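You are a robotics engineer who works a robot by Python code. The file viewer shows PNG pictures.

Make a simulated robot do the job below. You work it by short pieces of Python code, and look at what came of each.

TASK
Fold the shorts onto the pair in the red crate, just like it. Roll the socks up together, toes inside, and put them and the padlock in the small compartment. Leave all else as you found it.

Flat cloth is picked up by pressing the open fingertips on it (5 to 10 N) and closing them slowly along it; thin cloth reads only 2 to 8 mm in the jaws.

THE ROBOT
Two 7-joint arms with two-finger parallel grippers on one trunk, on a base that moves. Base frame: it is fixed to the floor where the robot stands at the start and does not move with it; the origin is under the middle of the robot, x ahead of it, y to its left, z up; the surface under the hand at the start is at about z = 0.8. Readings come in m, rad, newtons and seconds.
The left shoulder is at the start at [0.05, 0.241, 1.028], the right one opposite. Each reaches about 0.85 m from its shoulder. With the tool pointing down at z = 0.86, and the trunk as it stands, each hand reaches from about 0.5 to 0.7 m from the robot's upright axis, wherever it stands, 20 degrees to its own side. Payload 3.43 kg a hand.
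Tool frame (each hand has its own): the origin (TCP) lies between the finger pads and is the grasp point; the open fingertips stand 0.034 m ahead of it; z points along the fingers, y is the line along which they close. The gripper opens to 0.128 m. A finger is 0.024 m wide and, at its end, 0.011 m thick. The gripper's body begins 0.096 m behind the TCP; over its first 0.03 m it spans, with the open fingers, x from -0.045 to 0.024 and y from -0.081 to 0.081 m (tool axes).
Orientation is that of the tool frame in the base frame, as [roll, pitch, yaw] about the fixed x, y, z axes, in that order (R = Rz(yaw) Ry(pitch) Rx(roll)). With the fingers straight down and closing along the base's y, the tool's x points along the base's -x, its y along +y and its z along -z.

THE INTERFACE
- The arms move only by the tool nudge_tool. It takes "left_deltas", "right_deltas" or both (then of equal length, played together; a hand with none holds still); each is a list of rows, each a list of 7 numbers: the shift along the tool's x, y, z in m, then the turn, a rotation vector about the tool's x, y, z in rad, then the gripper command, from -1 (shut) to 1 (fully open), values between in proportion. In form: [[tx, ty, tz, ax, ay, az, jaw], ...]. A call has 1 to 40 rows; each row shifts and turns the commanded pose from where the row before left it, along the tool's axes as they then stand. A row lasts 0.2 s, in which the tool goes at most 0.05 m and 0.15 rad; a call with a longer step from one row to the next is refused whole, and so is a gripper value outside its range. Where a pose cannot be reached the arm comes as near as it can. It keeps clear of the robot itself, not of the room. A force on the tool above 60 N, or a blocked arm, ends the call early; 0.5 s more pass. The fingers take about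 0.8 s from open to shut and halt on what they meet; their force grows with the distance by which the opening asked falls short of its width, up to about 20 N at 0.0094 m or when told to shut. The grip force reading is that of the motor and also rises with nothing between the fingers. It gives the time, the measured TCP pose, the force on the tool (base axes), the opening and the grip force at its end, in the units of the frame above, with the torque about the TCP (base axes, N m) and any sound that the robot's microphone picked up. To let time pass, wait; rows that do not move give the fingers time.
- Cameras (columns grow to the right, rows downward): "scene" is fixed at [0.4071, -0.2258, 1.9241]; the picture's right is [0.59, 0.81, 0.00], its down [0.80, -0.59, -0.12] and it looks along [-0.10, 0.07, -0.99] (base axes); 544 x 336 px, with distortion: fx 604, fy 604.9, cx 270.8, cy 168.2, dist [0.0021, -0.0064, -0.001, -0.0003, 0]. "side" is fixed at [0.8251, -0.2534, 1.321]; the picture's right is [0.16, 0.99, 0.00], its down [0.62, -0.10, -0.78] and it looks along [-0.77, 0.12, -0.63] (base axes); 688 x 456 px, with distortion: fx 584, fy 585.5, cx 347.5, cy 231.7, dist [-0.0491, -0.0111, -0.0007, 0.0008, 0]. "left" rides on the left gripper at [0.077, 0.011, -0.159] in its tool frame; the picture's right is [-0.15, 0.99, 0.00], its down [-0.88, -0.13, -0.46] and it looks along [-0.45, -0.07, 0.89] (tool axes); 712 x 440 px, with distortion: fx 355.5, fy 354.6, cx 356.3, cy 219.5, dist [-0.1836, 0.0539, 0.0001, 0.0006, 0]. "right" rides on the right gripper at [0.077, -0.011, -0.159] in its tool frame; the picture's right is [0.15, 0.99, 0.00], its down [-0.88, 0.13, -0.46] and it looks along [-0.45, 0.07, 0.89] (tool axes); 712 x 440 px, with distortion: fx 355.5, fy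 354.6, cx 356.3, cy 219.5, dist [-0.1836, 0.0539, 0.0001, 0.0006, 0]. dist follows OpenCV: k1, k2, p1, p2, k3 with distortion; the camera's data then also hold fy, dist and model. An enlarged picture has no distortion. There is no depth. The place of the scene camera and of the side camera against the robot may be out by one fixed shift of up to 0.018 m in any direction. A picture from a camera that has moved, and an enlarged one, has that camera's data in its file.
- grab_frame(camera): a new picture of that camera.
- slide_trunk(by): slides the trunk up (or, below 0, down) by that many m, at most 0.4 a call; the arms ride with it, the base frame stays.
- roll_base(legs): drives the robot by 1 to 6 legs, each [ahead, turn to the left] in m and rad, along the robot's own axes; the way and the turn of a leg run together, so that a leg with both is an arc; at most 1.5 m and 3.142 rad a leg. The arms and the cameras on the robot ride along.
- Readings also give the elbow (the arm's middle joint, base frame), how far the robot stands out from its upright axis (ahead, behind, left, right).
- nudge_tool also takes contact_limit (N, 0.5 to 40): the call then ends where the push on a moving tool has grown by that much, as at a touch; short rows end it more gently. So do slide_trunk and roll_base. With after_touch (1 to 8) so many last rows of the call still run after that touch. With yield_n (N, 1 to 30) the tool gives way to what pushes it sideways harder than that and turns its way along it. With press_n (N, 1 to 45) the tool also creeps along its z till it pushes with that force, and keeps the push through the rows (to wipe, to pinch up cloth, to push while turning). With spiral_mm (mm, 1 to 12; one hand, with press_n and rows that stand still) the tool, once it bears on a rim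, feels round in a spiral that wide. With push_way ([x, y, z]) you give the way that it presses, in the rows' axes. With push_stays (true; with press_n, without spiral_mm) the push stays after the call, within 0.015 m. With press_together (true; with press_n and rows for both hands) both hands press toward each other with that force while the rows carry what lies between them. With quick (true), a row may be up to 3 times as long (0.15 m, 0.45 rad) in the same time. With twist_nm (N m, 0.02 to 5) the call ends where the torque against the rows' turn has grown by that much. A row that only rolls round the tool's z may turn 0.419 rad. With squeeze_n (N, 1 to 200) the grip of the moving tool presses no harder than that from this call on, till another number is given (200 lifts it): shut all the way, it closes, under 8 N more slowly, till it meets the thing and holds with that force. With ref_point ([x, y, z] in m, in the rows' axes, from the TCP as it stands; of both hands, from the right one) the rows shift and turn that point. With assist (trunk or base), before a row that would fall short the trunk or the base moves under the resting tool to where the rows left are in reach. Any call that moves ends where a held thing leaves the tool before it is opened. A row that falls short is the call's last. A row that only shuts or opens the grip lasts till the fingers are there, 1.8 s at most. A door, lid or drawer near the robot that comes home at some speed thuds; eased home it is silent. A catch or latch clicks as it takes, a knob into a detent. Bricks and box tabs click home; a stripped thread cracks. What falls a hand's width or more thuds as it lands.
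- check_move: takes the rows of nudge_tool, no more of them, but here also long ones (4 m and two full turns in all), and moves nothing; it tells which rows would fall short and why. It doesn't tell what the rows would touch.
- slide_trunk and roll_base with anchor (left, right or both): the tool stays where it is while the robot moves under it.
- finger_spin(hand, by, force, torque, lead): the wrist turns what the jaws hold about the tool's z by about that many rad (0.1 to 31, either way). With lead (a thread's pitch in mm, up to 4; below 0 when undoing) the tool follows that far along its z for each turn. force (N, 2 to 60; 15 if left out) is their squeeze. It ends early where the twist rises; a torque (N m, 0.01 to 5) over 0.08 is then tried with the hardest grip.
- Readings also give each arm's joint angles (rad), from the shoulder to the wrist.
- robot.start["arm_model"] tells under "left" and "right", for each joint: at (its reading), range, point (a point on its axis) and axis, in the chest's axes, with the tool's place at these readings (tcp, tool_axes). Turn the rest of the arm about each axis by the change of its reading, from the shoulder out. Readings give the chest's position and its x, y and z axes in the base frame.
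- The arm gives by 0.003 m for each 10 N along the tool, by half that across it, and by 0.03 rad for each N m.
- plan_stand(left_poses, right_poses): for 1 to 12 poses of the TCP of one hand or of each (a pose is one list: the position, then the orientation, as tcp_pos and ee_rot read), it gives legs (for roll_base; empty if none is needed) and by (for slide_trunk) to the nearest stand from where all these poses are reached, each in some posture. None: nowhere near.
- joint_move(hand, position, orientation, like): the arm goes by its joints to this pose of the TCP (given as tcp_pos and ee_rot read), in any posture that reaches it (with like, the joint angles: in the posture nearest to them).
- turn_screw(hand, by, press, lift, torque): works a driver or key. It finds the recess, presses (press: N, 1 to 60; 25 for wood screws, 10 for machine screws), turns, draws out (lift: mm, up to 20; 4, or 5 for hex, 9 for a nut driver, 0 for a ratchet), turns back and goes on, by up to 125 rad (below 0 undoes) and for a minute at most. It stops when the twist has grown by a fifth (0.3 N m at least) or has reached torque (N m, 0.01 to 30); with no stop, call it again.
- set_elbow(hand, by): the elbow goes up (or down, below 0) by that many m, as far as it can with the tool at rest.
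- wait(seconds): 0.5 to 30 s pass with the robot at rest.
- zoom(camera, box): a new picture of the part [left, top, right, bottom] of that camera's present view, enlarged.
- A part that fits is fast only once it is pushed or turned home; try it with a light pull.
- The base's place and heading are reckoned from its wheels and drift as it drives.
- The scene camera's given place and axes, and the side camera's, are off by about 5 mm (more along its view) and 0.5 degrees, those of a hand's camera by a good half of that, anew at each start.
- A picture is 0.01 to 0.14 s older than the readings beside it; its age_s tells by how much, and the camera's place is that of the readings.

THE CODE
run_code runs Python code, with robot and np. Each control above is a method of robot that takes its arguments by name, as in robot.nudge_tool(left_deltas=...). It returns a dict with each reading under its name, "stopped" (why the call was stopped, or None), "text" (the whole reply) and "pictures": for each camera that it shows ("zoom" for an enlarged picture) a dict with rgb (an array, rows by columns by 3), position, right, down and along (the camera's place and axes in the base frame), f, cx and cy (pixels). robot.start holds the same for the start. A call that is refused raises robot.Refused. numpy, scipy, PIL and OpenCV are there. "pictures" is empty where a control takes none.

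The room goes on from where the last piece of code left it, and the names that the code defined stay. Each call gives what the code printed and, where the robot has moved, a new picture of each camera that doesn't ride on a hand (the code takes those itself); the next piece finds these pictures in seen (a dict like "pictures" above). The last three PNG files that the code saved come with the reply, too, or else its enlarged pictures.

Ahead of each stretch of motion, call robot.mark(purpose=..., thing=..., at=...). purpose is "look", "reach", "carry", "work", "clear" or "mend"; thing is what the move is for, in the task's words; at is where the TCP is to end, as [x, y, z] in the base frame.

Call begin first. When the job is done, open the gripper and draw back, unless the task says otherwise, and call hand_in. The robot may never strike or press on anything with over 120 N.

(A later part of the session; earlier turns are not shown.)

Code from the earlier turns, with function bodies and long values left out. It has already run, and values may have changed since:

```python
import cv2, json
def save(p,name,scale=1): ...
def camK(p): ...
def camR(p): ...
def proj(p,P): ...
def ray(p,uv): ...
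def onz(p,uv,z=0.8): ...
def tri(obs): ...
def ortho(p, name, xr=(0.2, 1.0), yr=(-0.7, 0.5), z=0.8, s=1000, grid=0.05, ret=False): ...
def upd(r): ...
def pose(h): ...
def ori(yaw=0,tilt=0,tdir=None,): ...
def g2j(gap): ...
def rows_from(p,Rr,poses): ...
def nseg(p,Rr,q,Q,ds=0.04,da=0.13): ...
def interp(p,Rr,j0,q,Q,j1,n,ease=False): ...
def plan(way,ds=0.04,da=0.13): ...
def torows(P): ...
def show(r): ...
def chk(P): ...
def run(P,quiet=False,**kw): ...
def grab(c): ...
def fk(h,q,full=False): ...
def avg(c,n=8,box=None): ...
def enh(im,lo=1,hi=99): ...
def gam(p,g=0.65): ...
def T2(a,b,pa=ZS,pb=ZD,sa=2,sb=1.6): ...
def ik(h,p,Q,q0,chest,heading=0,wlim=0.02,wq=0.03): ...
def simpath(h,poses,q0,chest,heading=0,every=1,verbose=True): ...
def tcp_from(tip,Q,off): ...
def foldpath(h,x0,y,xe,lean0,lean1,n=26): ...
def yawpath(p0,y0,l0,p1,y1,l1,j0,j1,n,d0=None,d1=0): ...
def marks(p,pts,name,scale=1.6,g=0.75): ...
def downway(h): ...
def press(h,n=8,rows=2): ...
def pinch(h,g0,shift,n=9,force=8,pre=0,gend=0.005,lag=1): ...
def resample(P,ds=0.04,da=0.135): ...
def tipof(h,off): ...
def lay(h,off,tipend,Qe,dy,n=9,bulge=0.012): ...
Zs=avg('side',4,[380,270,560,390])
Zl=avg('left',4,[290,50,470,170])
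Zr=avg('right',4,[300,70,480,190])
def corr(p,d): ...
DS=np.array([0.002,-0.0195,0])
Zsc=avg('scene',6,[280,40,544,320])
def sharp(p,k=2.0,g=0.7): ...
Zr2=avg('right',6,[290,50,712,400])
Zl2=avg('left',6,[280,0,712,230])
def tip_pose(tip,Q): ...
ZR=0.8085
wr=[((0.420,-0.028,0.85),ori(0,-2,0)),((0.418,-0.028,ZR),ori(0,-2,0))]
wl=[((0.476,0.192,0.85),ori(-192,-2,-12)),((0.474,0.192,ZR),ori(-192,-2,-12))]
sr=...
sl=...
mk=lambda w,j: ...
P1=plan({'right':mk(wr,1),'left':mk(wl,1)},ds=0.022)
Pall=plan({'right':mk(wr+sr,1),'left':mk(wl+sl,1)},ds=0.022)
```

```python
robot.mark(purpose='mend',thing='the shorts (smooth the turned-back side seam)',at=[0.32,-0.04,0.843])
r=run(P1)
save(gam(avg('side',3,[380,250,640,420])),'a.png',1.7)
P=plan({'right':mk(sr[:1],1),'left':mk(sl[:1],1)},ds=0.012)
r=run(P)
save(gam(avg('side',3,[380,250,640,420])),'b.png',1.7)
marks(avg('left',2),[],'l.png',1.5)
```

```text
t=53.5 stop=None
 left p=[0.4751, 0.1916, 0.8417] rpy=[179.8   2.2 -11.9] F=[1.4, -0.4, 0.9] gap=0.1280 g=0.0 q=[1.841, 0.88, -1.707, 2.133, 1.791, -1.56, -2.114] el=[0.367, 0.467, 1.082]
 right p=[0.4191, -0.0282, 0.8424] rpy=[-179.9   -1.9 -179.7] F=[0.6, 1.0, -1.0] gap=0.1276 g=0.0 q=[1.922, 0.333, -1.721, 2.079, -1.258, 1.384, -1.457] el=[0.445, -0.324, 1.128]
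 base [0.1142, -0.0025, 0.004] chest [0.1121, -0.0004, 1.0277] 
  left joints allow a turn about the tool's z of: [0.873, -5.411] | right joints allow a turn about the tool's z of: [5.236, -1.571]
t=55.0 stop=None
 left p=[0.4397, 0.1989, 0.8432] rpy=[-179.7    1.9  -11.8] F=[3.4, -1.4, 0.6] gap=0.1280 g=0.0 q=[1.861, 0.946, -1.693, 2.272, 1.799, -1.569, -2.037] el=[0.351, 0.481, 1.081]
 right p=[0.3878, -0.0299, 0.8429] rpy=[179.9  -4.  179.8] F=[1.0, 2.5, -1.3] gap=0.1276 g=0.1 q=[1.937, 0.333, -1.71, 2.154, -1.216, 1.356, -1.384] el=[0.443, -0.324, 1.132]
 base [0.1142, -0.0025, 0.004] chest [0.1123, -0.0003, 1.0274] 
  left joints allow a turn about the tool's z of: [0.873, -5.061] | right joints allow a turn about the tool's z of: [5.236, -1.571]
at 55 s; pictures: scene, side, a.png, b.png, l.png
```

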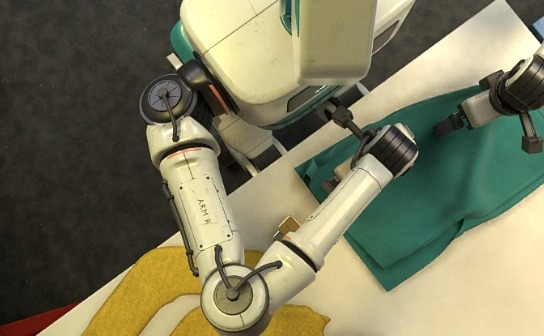

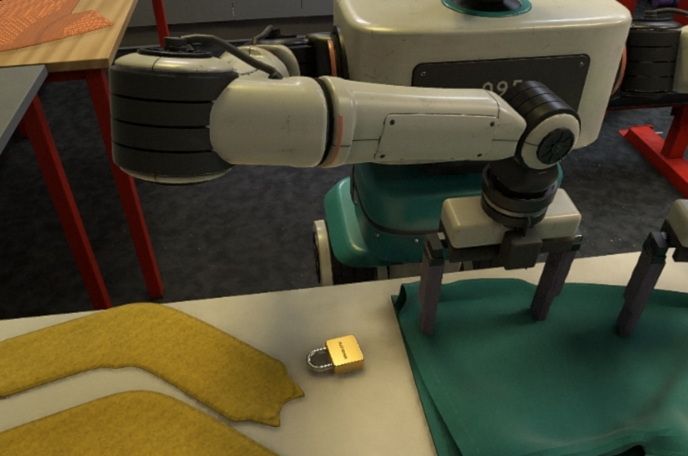

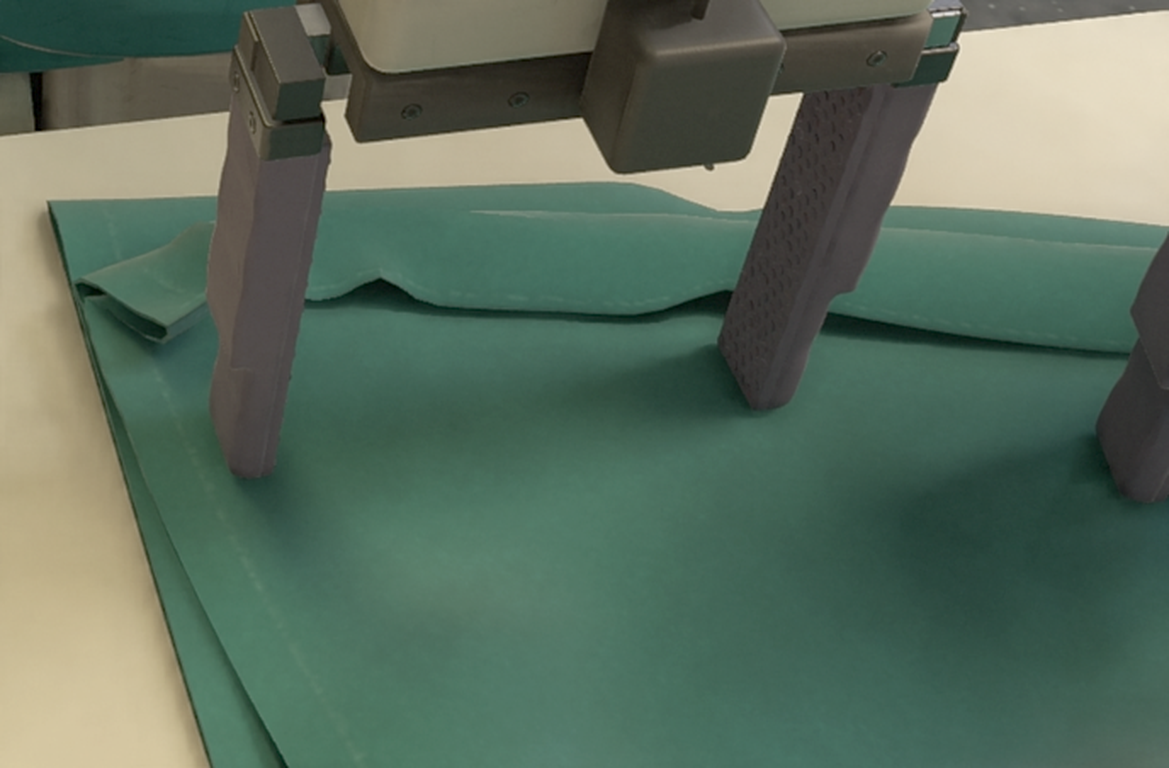

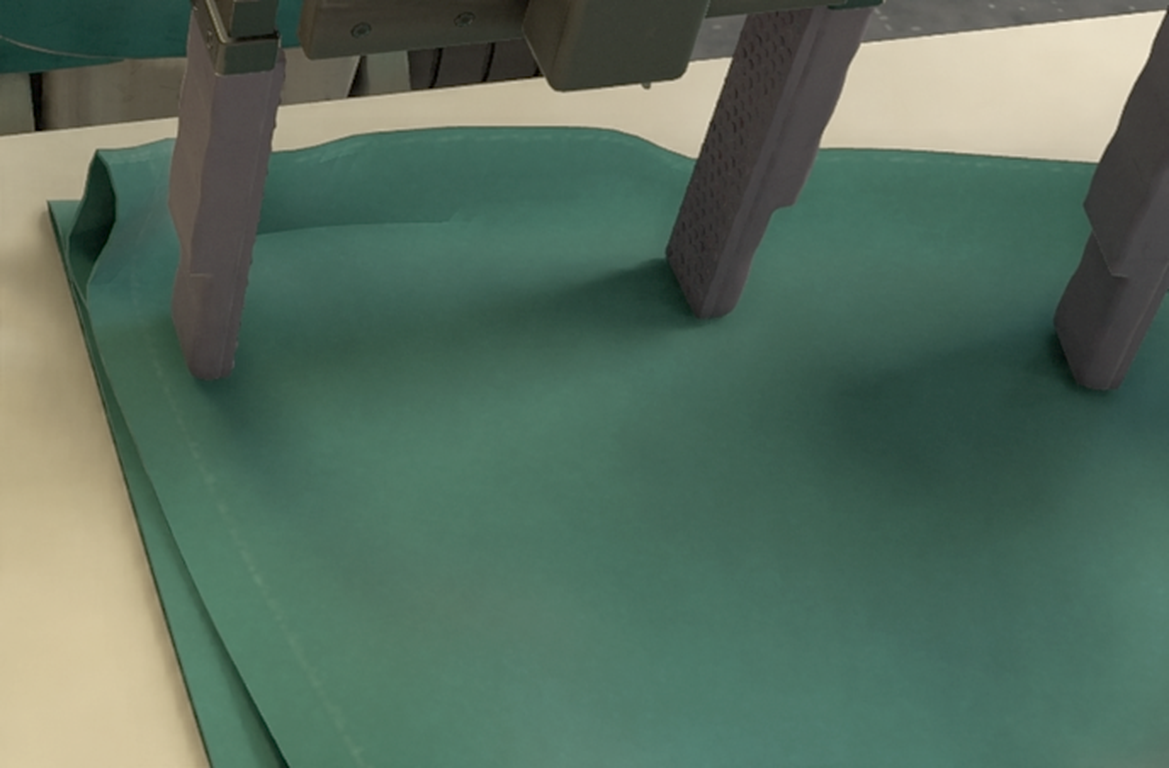

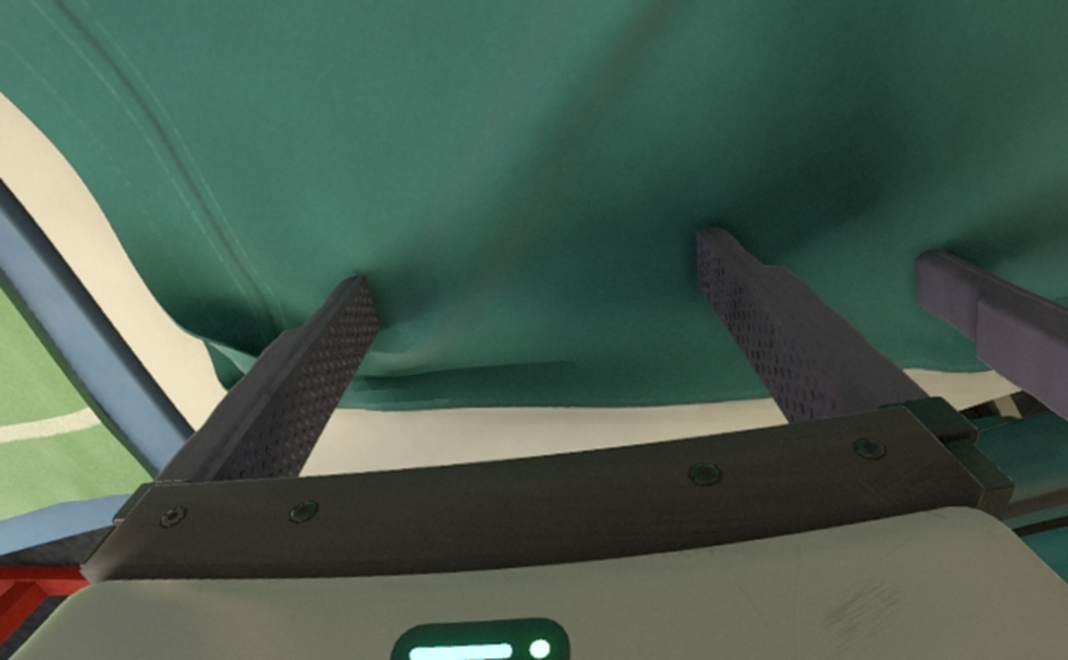

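```python
sr2=[((0.358,-0.036,ZR),ori(0,-11,0)),((0.335,-0.044,ZR),ori(0,-18,0)),((0.315,-0.052,ZR+0.001),ori(0,-24,0)),((0.32,-0.056,0.835),ori(0,-24,0)),((0.38,-0.05,0.90),ori(0,-14,0))]
sl2=[((0.425,0.235,ZR),ori(-192,-2,-12)),((0.418,0.268,ZR),ori(-192,-2,-12)),((0.412,0.30,ZR+0.001),ori(-192,-2,-12)),((0.415,0.308,0.835),ori(-192,-2,-12)),((0.47,0.30,0.90),ori(-185,-2,-5))]
Pa=plan({'right':mk(sr2,1),'left':mk(sl2,1)},ds=0.016); c=chk(Pa)
if 'every row' in c['text']:
    r=run(Pa)
    save(gam(avg('side',3,[370,240,688,456])),'a.png',1.7)
    La=avg('left',3);marks(La,[],'l.png',1.5)
    Zsc=avg('scene',6,[280,40,544,320]);ortho(sharp(corr(Zsc,DS),0.8,0.9),'b.png',xr=(0.28,0.7),yr=(-0.18,0.42),z=0.808,s=2000)
```

```text
check: every row is in reach
t=59.1 stop=None
 left p=[0.4713, 0.3004, 0.9338] rpy=[179.9   2.2  -5.3] F=[0.3, -1.0, -1.9] gap=0.1280 g=0.1 q=[2.028, 1.161, -1.614, 2.037, 1.941, -1.847, -2.311] el=[0.289, 0.517, 1.089]
 right p=[0.3885, -0.0504, 0.9359] rpy=[-180.   -14.2 -179.9] F=[0.4, 0.6, -1.4] gap=0.1276 g=0.0 q=[1.993, 0.422, -1.539, 1.979, -0.888, 1.602, -1.566] el=[0.428, -0.35, 1.146]
 base [0.1142, -0.0025, 0.004] chest [0.1123, -0.0003, 1.0268] 
  left joints allow a turn about the tool's z of: [0.698, -5.411] | right joints allow a turn about the tool's z of: [4.712, -1.571]
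at 59 s; pictures: scene, side, a.png, l.png, b.png
```

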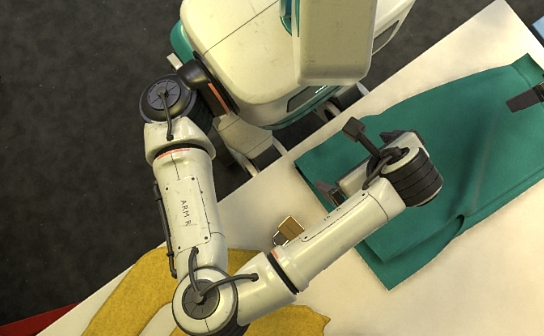

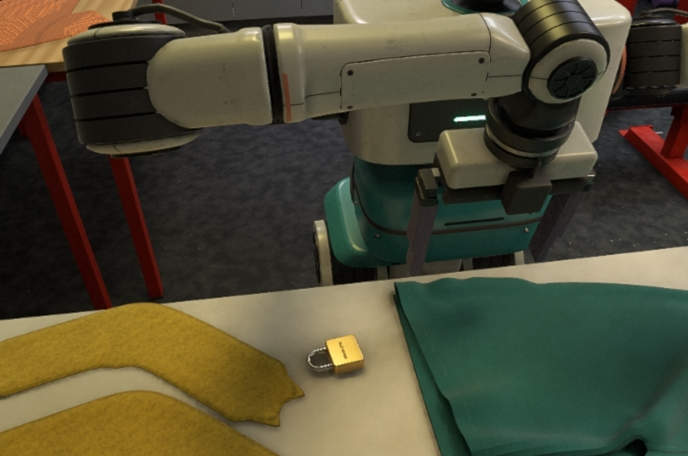

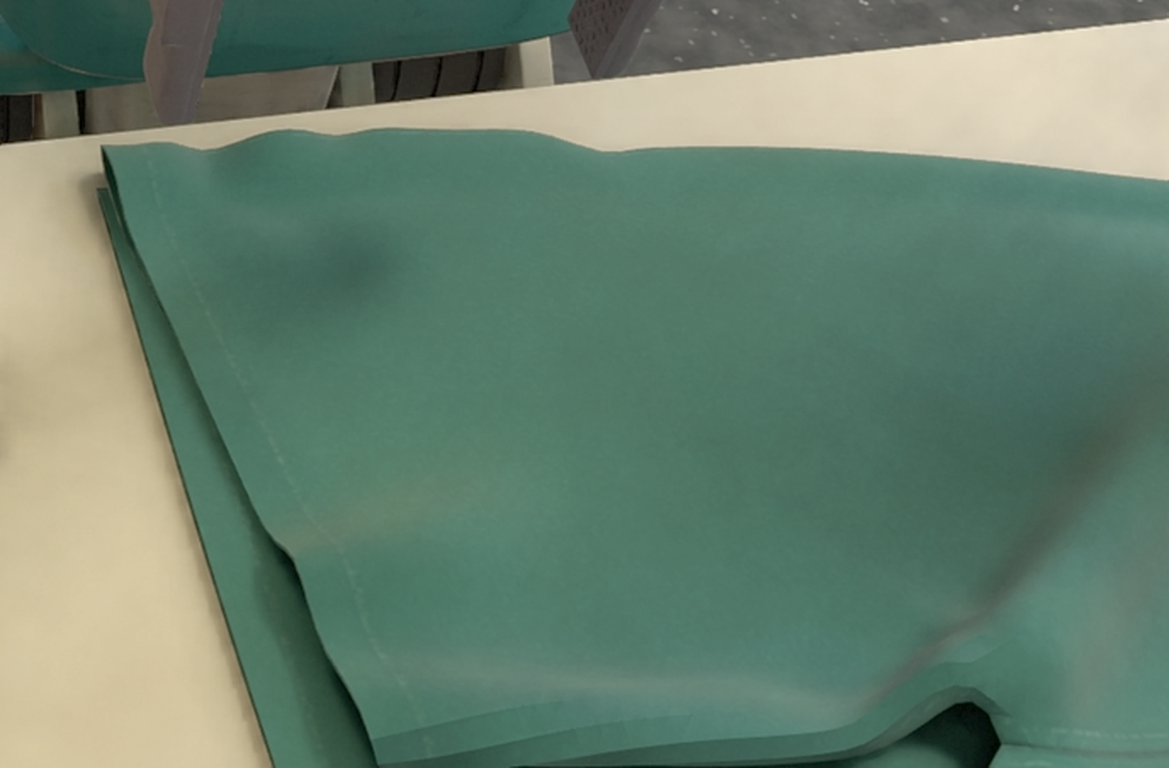

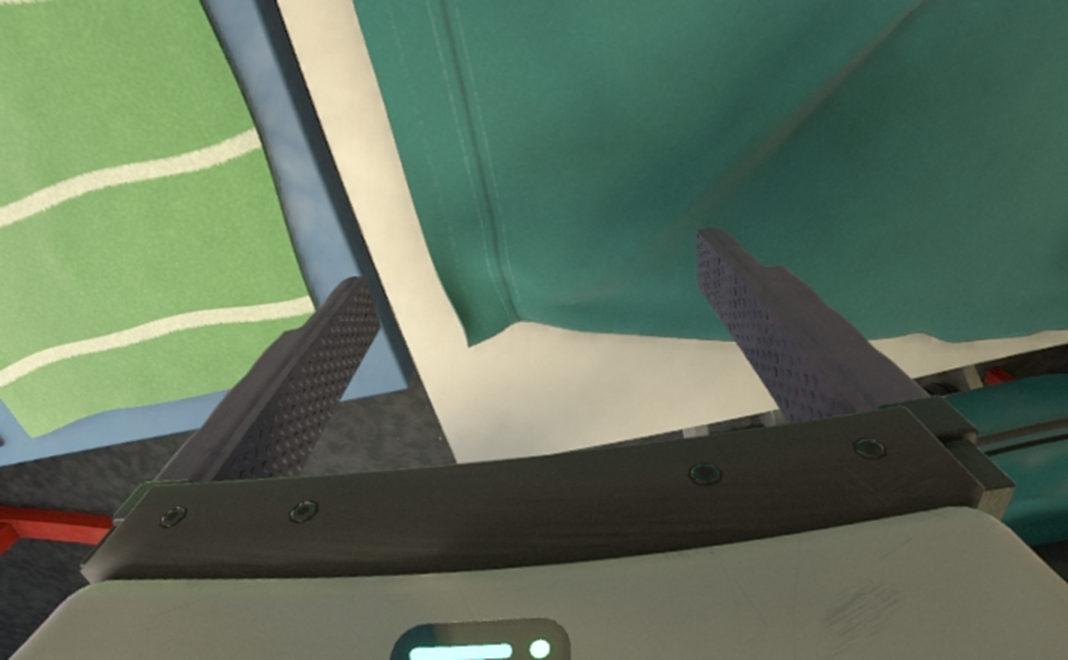

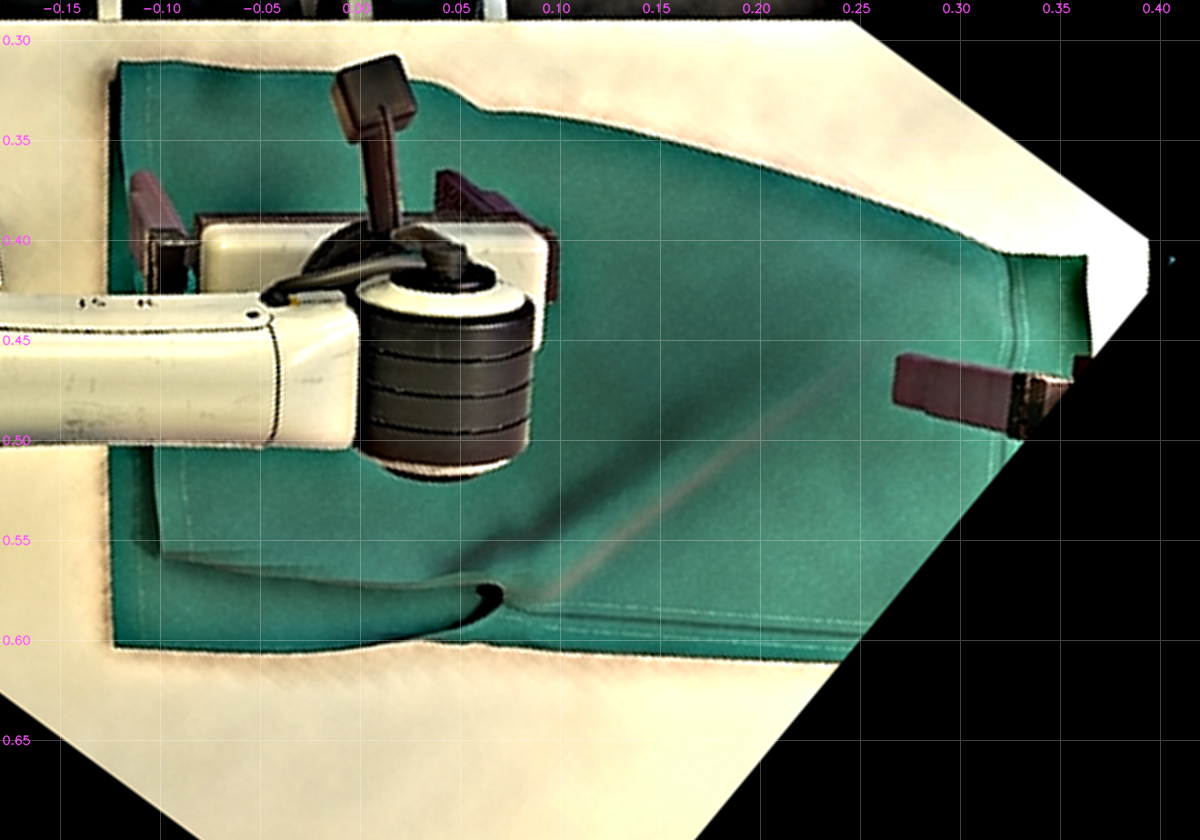

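```python
save(sharp(avg('scene',6,[350,180,500,300]),1.0,0.8),'a.png',2.1)
save(sharp(avg('side',4,[420,380,688,456]),1.0,0.7),'b.png',1.7)
Zl2=avg('left',6); ortho(sharp(Zl2,0.8),'c.png',xr=(0.28,0.7),yr=(-0.18,0.42),z=0.808,s=2000)
```

```text
at 59 s; pictures: a.png, b.png, c.png
```

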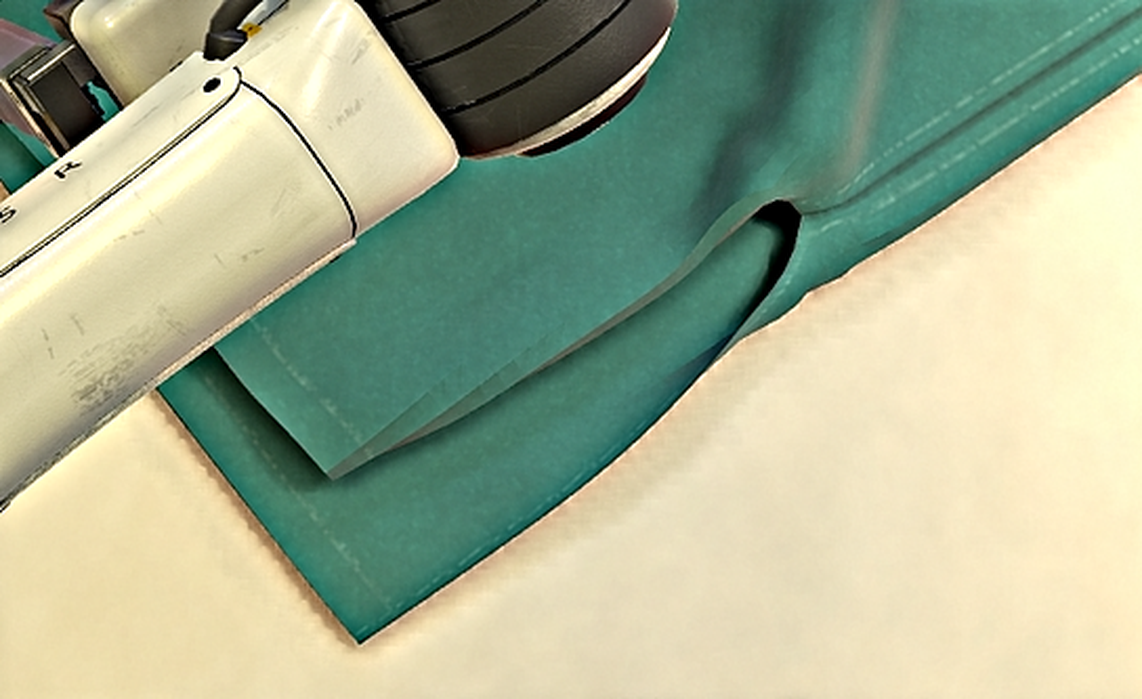

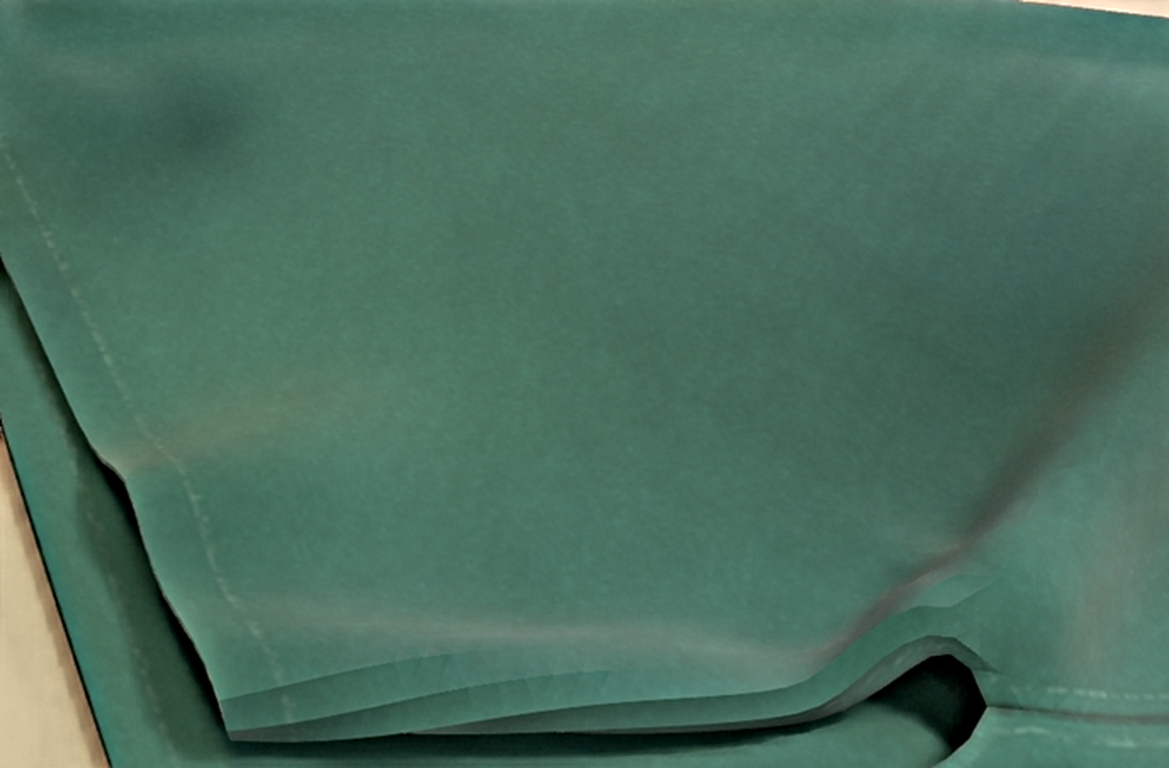

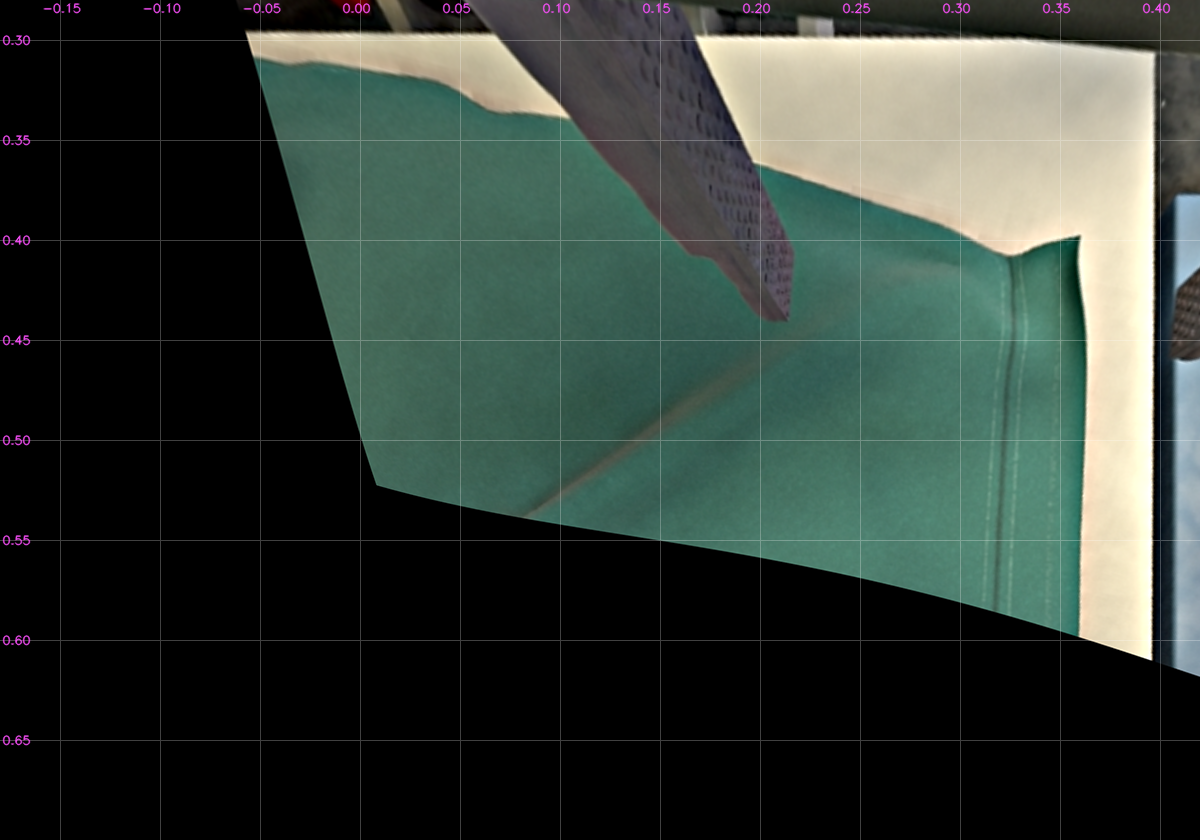

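```python
ZR2=0.808
wr3=[((0.44,-0.015,0.835),ori(0,-4,0)),((0.455,-0.015,ZR2),ori(0,-2,0)),((0.51,-0.017,ZR2),ori(0,0,0))]
wl3=[((0.46,0.235,0.835),ori(-180,-2,0)),((0.475,0.232,ZR2),ori(-180,-1,0)),((0.53,0.23,ZR2),ori(-180,0,0))]
robot.mark(purpose='mend',thing='the shorts (smooth the top half toward the fold)',at=[0.60,-0.02,0.843])
Pa=plan({'right':mk(wr3,1),'left':mk(wl3,1)},ds=0.018); c=chk(Pa)
if 'every row' in c['text']:
    r=run(Pa)
    save(gam(avg('side',3,[370,240,688,456])),'a.png',1.7)
    La=avg('left',3);marks(La,[],'l.png',1.5)
    Zsc=avg('scene',6,[280,40,544,320]);ortho(sharp(corr(Zsc,DS),0.8,0.9),'b.png',xr=(0.28,0.7),yr=(-0.18,0.42),z=0.808,s=2000)
```

```text
check: every row is in reach
t=62.1 stop=None
 left p=[0.53, 0.2298, 0.8424] rpy=[179.9   0.2   0.1] F=[-0.8, -0.4, 0.0] gap=0.1280 g=0.1 q=[1.82, 0.923, -1.71, 1.962, 1.735, -1.569, -2.114] el=[0.359, 0.477, 1.076]
 right p=[0.5095, -0.0166, 0.8426] rpy=[-179.9    0.4 -179.8] F=[-0.2, 1.3, -0.5] gap=0.1276 g=0.1 q=[1.881, 0.284, -1.754, 1.778, -1.302, 1.424, -1.695] el=[0.453, -0.309, 1.118]
 base [0.1142, -0.0025, 0.004] chest [0.1121, -0.0004, 1.0283] 
  left joints allow a turn about the tool's z of: [0.873, -5.061] | right joints allow a turn about the tool's z of: [5.411, -1.222]
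at 62 s; pictures: scene, side, a.png, l.png, b.png
```

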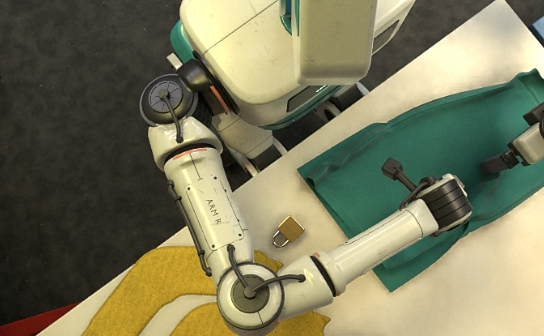

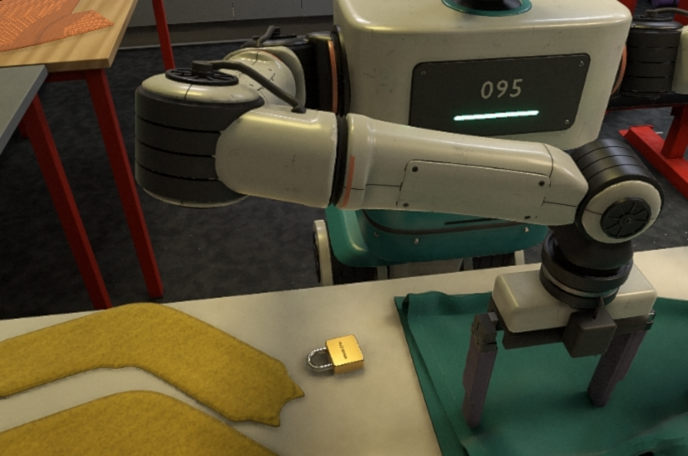

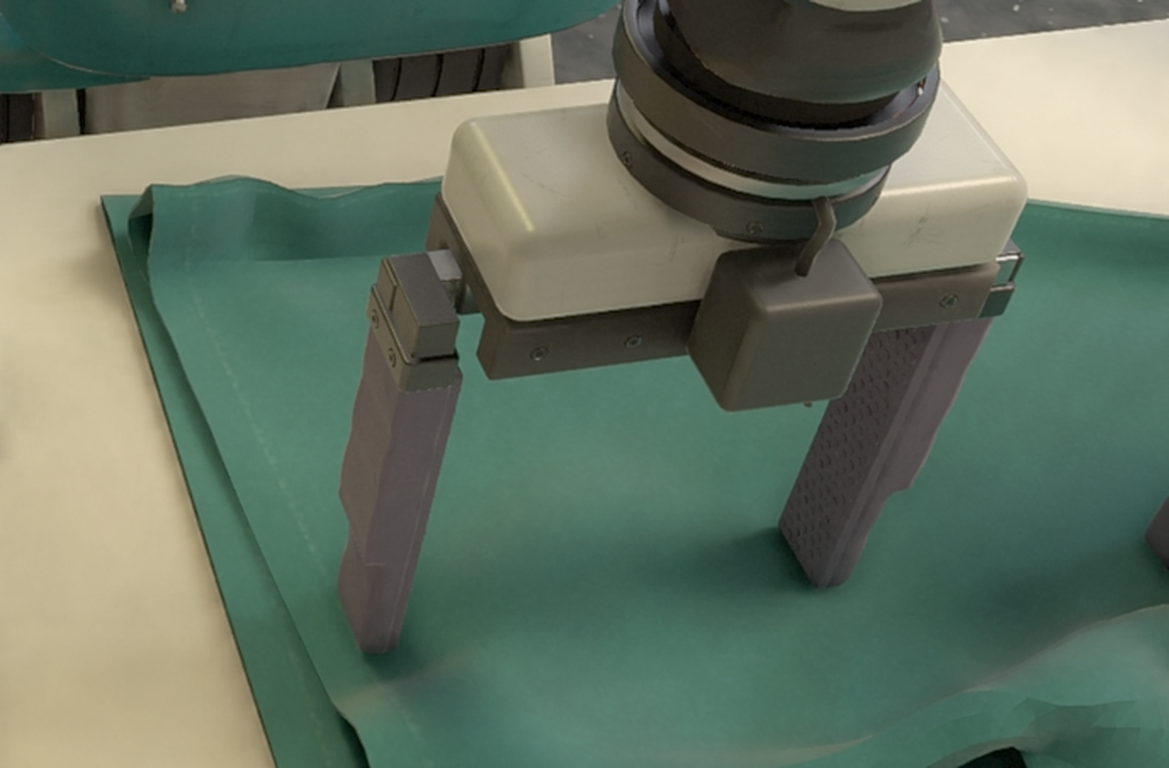

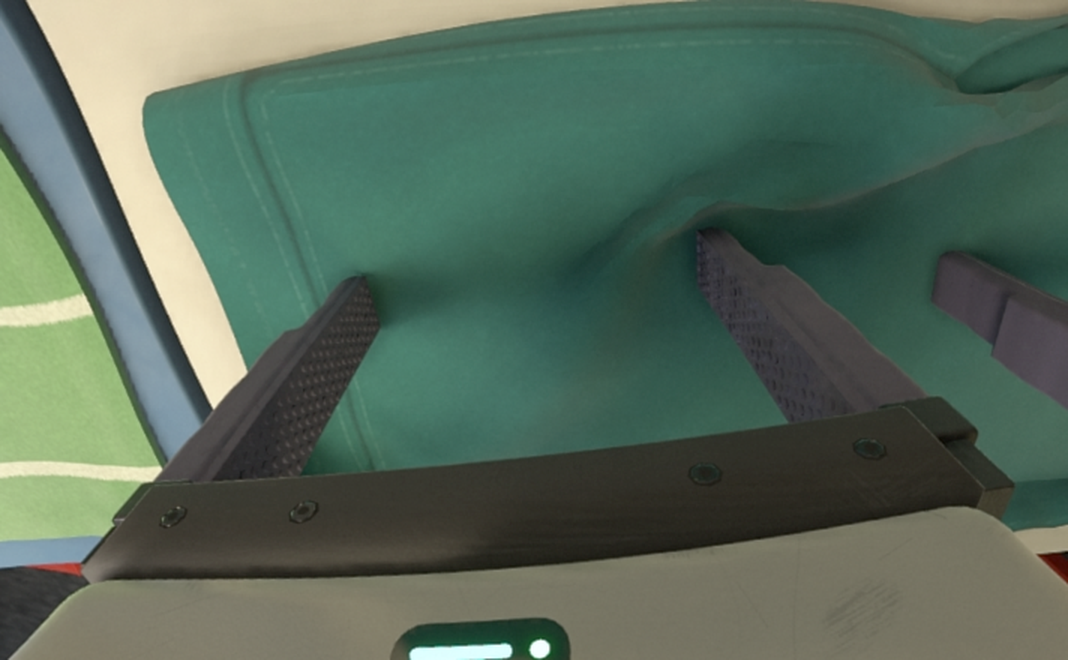

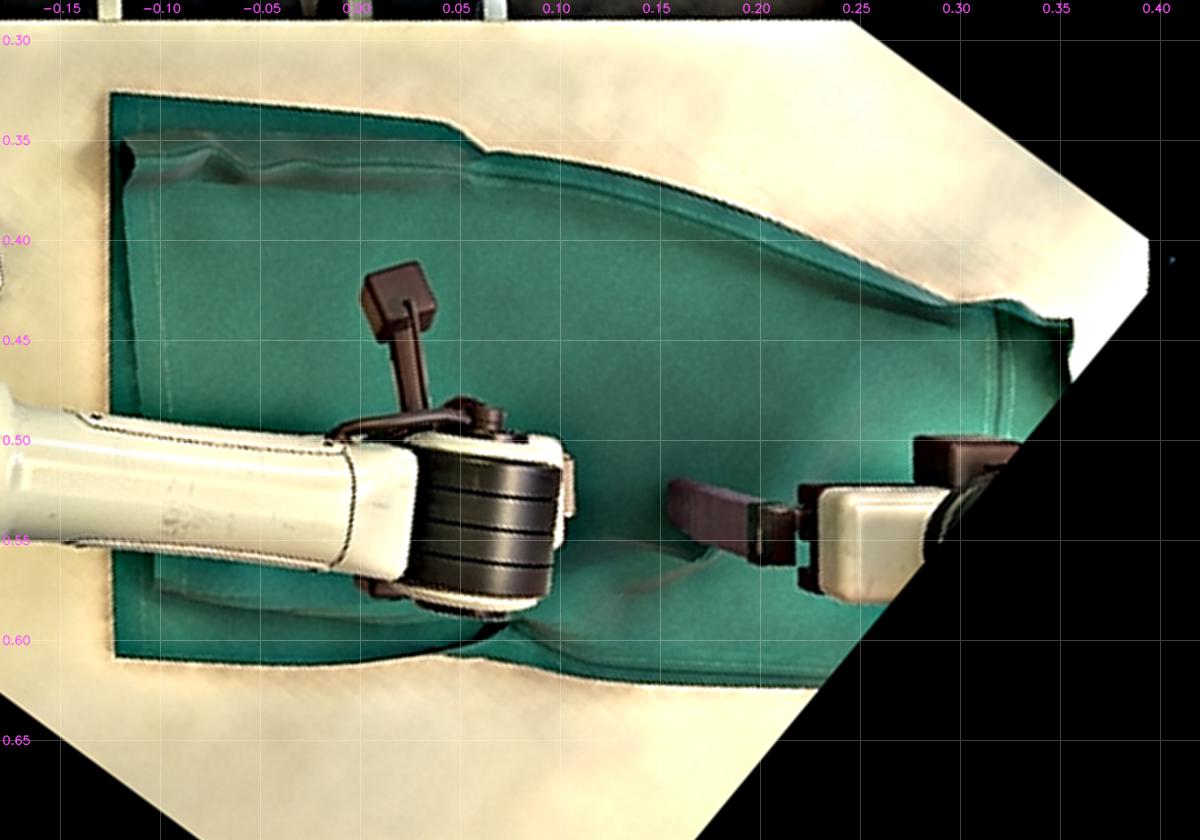

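```python
pR,QR=pose('right');pL,QL=pose('left')
P={'right':interp(pR,QR,1,pR+[-0.027,-0.003,0],QR,1,4),'left':interp(pL,QL,1,pL+[-0.017,0,0],QL,1,4)}
r=run(P)
save(gam(avg('side',3,[370,240,688,456])),'a.png',1.7)
La=avg('left',3);marks(La,[],'l.png',1.5)
Zsc=avg('scene',6,[280,40,544,320]);ortho(sharp(corr(Zsc,DS),0.8,0.9),'b.png',xr=(0.28,0.7),yr=(-0.18,0.42),z=0.808,s=2000)
```

```text
t=63.5 stop=None
 left p=[0.5133, 0.23, 0.8424] rpy=[179.9   0.    0.1] F=[1.2, -1.2, 1.4] gap=0.1280 g=0.0 q=[1.824, 0.956, -1.703, 2.033, 1.735, -1.573, -2.075] el=[0.351, 0.483, 1.075]
 right p=[0.4829, -0.0189, 0.8428] rpy=[-179.9    0.5 -179.8] F=[0.9, 0.1, -1.0] gap=0.1276 g=0.0 q=[1.895, 0.304, -1.744, 1.883, -1.306, 1.412, -1.611] el=[0.45, -0.315, 1.121]
 base [0.1142, -0.0025, 0.004] chest [0.1123, -0.0004, 1.0282] 
  left joints allow a turn about the tool's z of: [0.873, -5.061] | right joints allow a turn about the tool's z of: [5.411, -1.396]
at 63 s; pictures: scene, side, a.png, l.png, b.png
```

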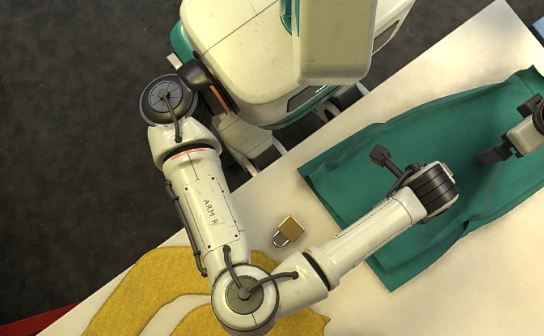

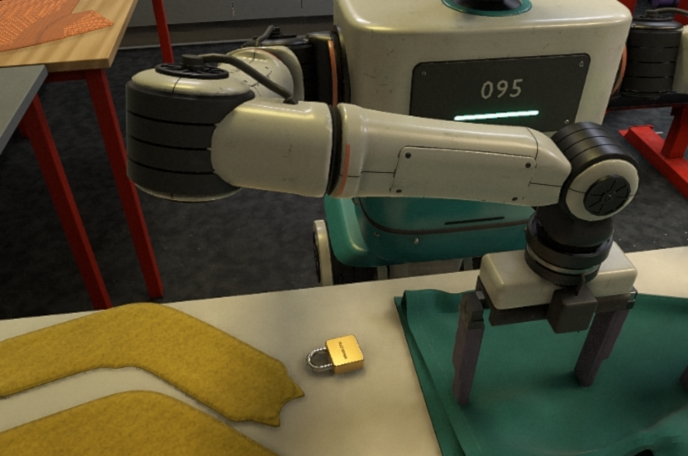

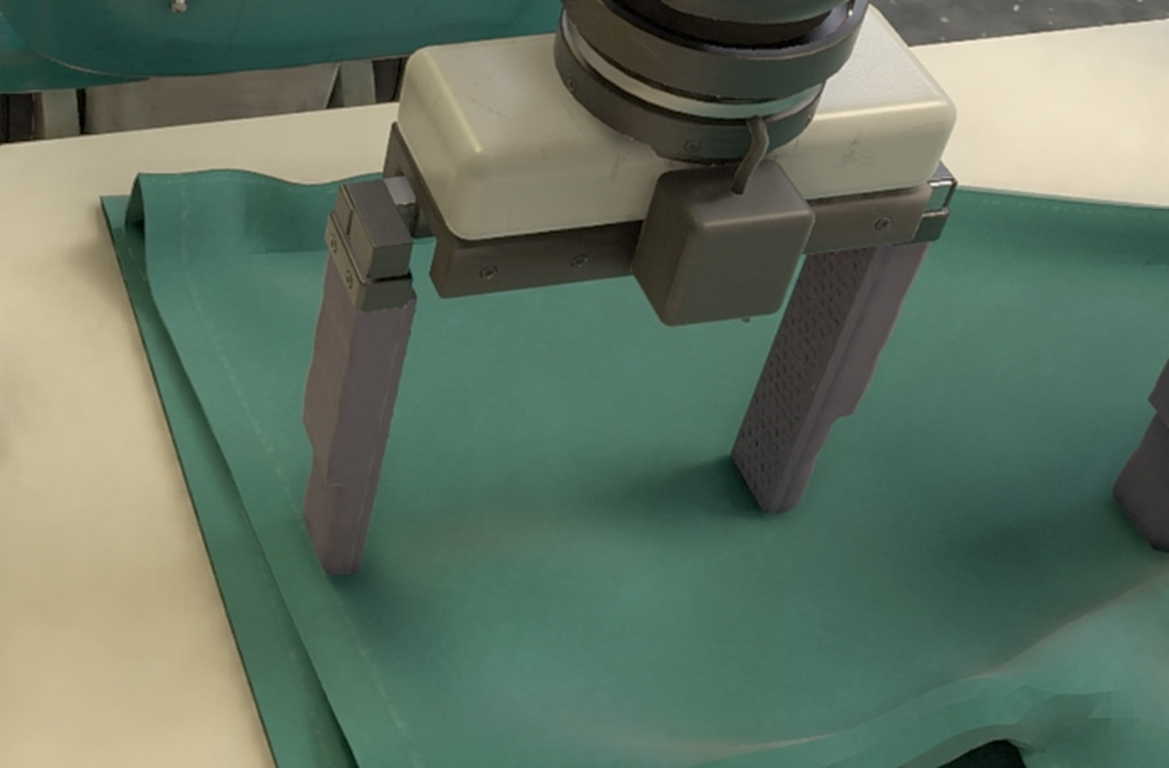

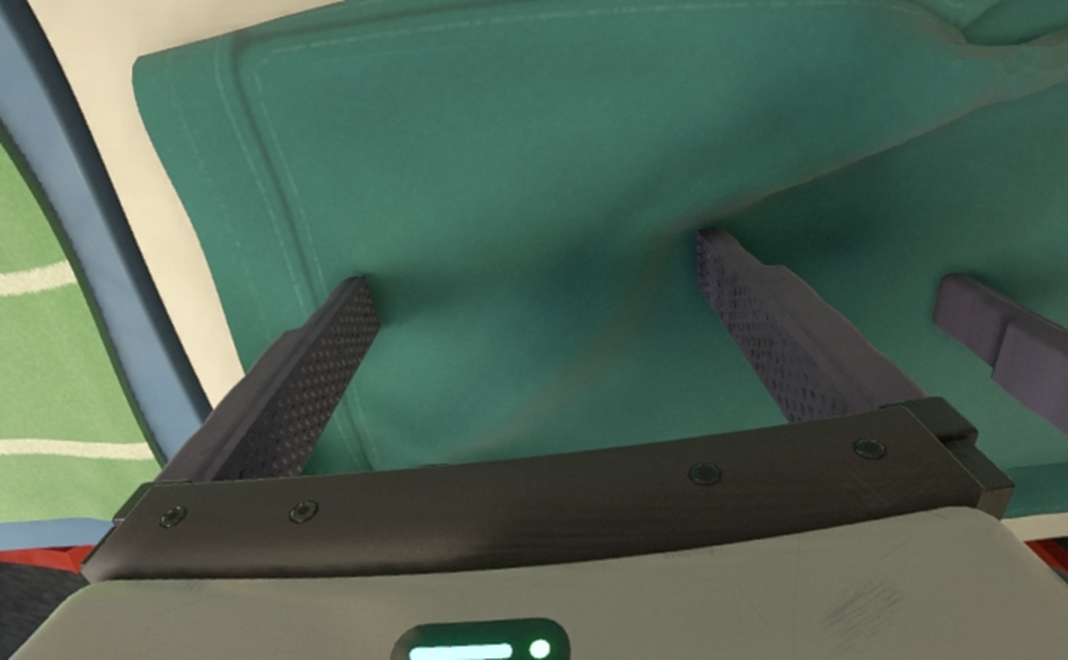

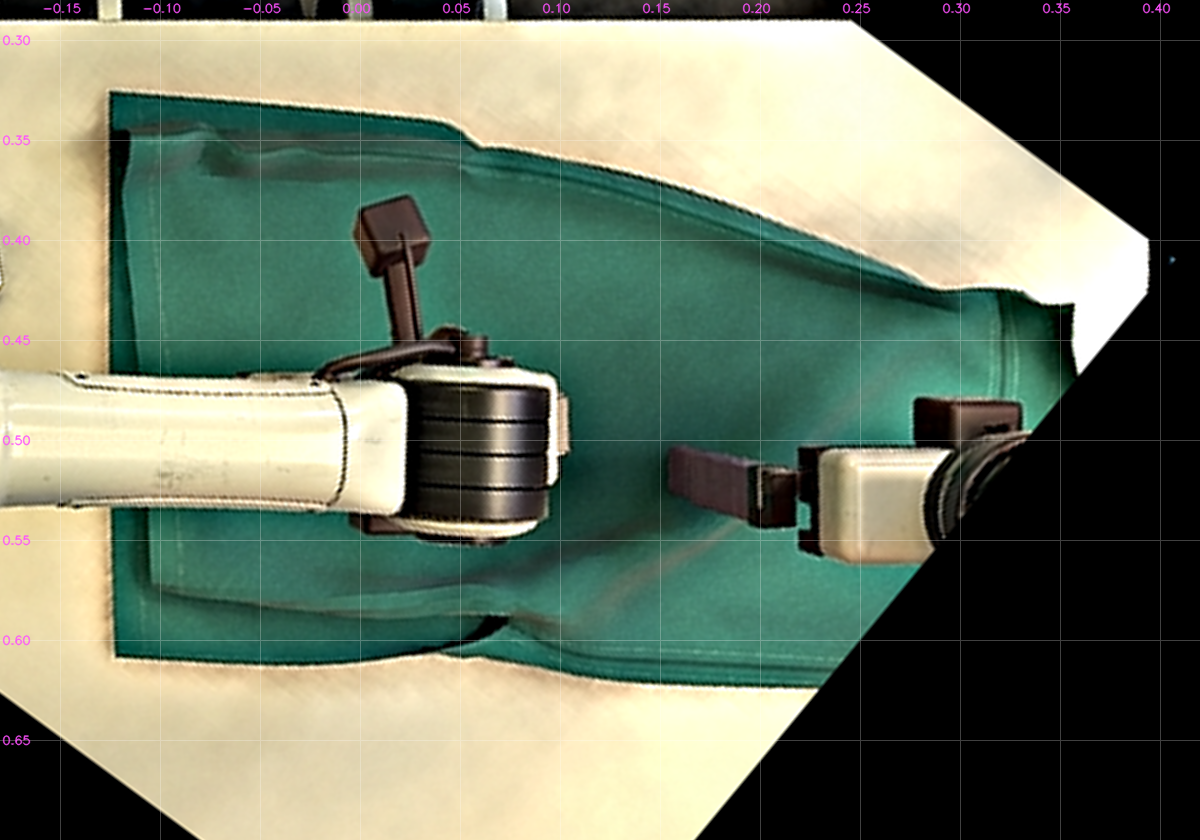

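```python
ZR3=0.8095
wr4=[((0.462,-0.024,0.817),ori(0,0,0)),((0.395,-0.030,0.817),ori(0,-4,0)),((0.375,-0.032,ZR3),ori(0,-7,0)),((0.328,-0.040,ZR3),ori(0,-20,0)),((0.326,-0.042,0.835),ori(0,-22,0)),((0.40,-0.02,0.92),ori(0,-8,0))]
wl4=[((0.50,0.236,0.817),ori(-184,0,0)),((0.455,0.252,0.817),ori(-197,0,0)),((0.440,0.256,ZR3),ori(-198,0,0)),((0.398,0.268,ZR3),ori(-198,-3,0)),((0.398,0.269,0.835),ori(-198,-3,0)),((0.50,0.27,0.92),ori(-186,0,0))]
robot.mark(purpose='mend',thing='the shorts (lay the side seam flat)',at=[0.34,-0.04,0.844])
Pa=plan({'right':mk(wr4,1),'left':mk(wl4,1)},ds=0.02); c=chk(Pa)
if 'every row' in c['text']:
    r=run(Pa)
    save(gam(avg('side',3,[370,240,688,456])),'a.png',1.7)
    La=avg('left',4);ortho(sharp(La,0.8),'c.png',xr=(0.28,0.7),yr=(-0.18,0.42),z=0.808,s=2000)
    Zsc=avg('scene',6,[280,40,544,320]);ortho(sharp(corr(Zsc,DS),0.8,0.9),'b.png',xr=(0.28,0.7),yr=(-0.18,0.42),z=0.808,s=2000)
```

```text
check: every row is in reach
t=67.7 stop=None
 left p=[0.5003, 0.269, 0.9543] rpy=[-179.7    0.1   -6.2] F=[-0.2, 0.1, -0.2] gap=0.1280 g=0.0 q=[2.054, 1.019, -1.616, 1.944, 1.946, -1.82, -2.286] el=[0.32, 0.495, 1.11]
 right p=[0.4051, -0.0206, 0.9557] rpy=[179.9  -8.3 179.8] F=[-1.3, 1.7, -1.3] gap=0.1276 g=0.1 q=[2.046, 0.325, -1.515, 1.894, -0.932, 1.611, -1.536] el=[0.429, -0.321, 1.166]
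 base [0.1142, -0.0025, 0.004] chest [0.1123, -0.0004, 1.0275] 
  left joints allow a turn about the tool's z of: [0.698, -5.411] | right joints allow a turn about the tool's z of: [4.363, -1.571]
at 68 s; pictures: scene, side, a.png, c.png, b.png
```

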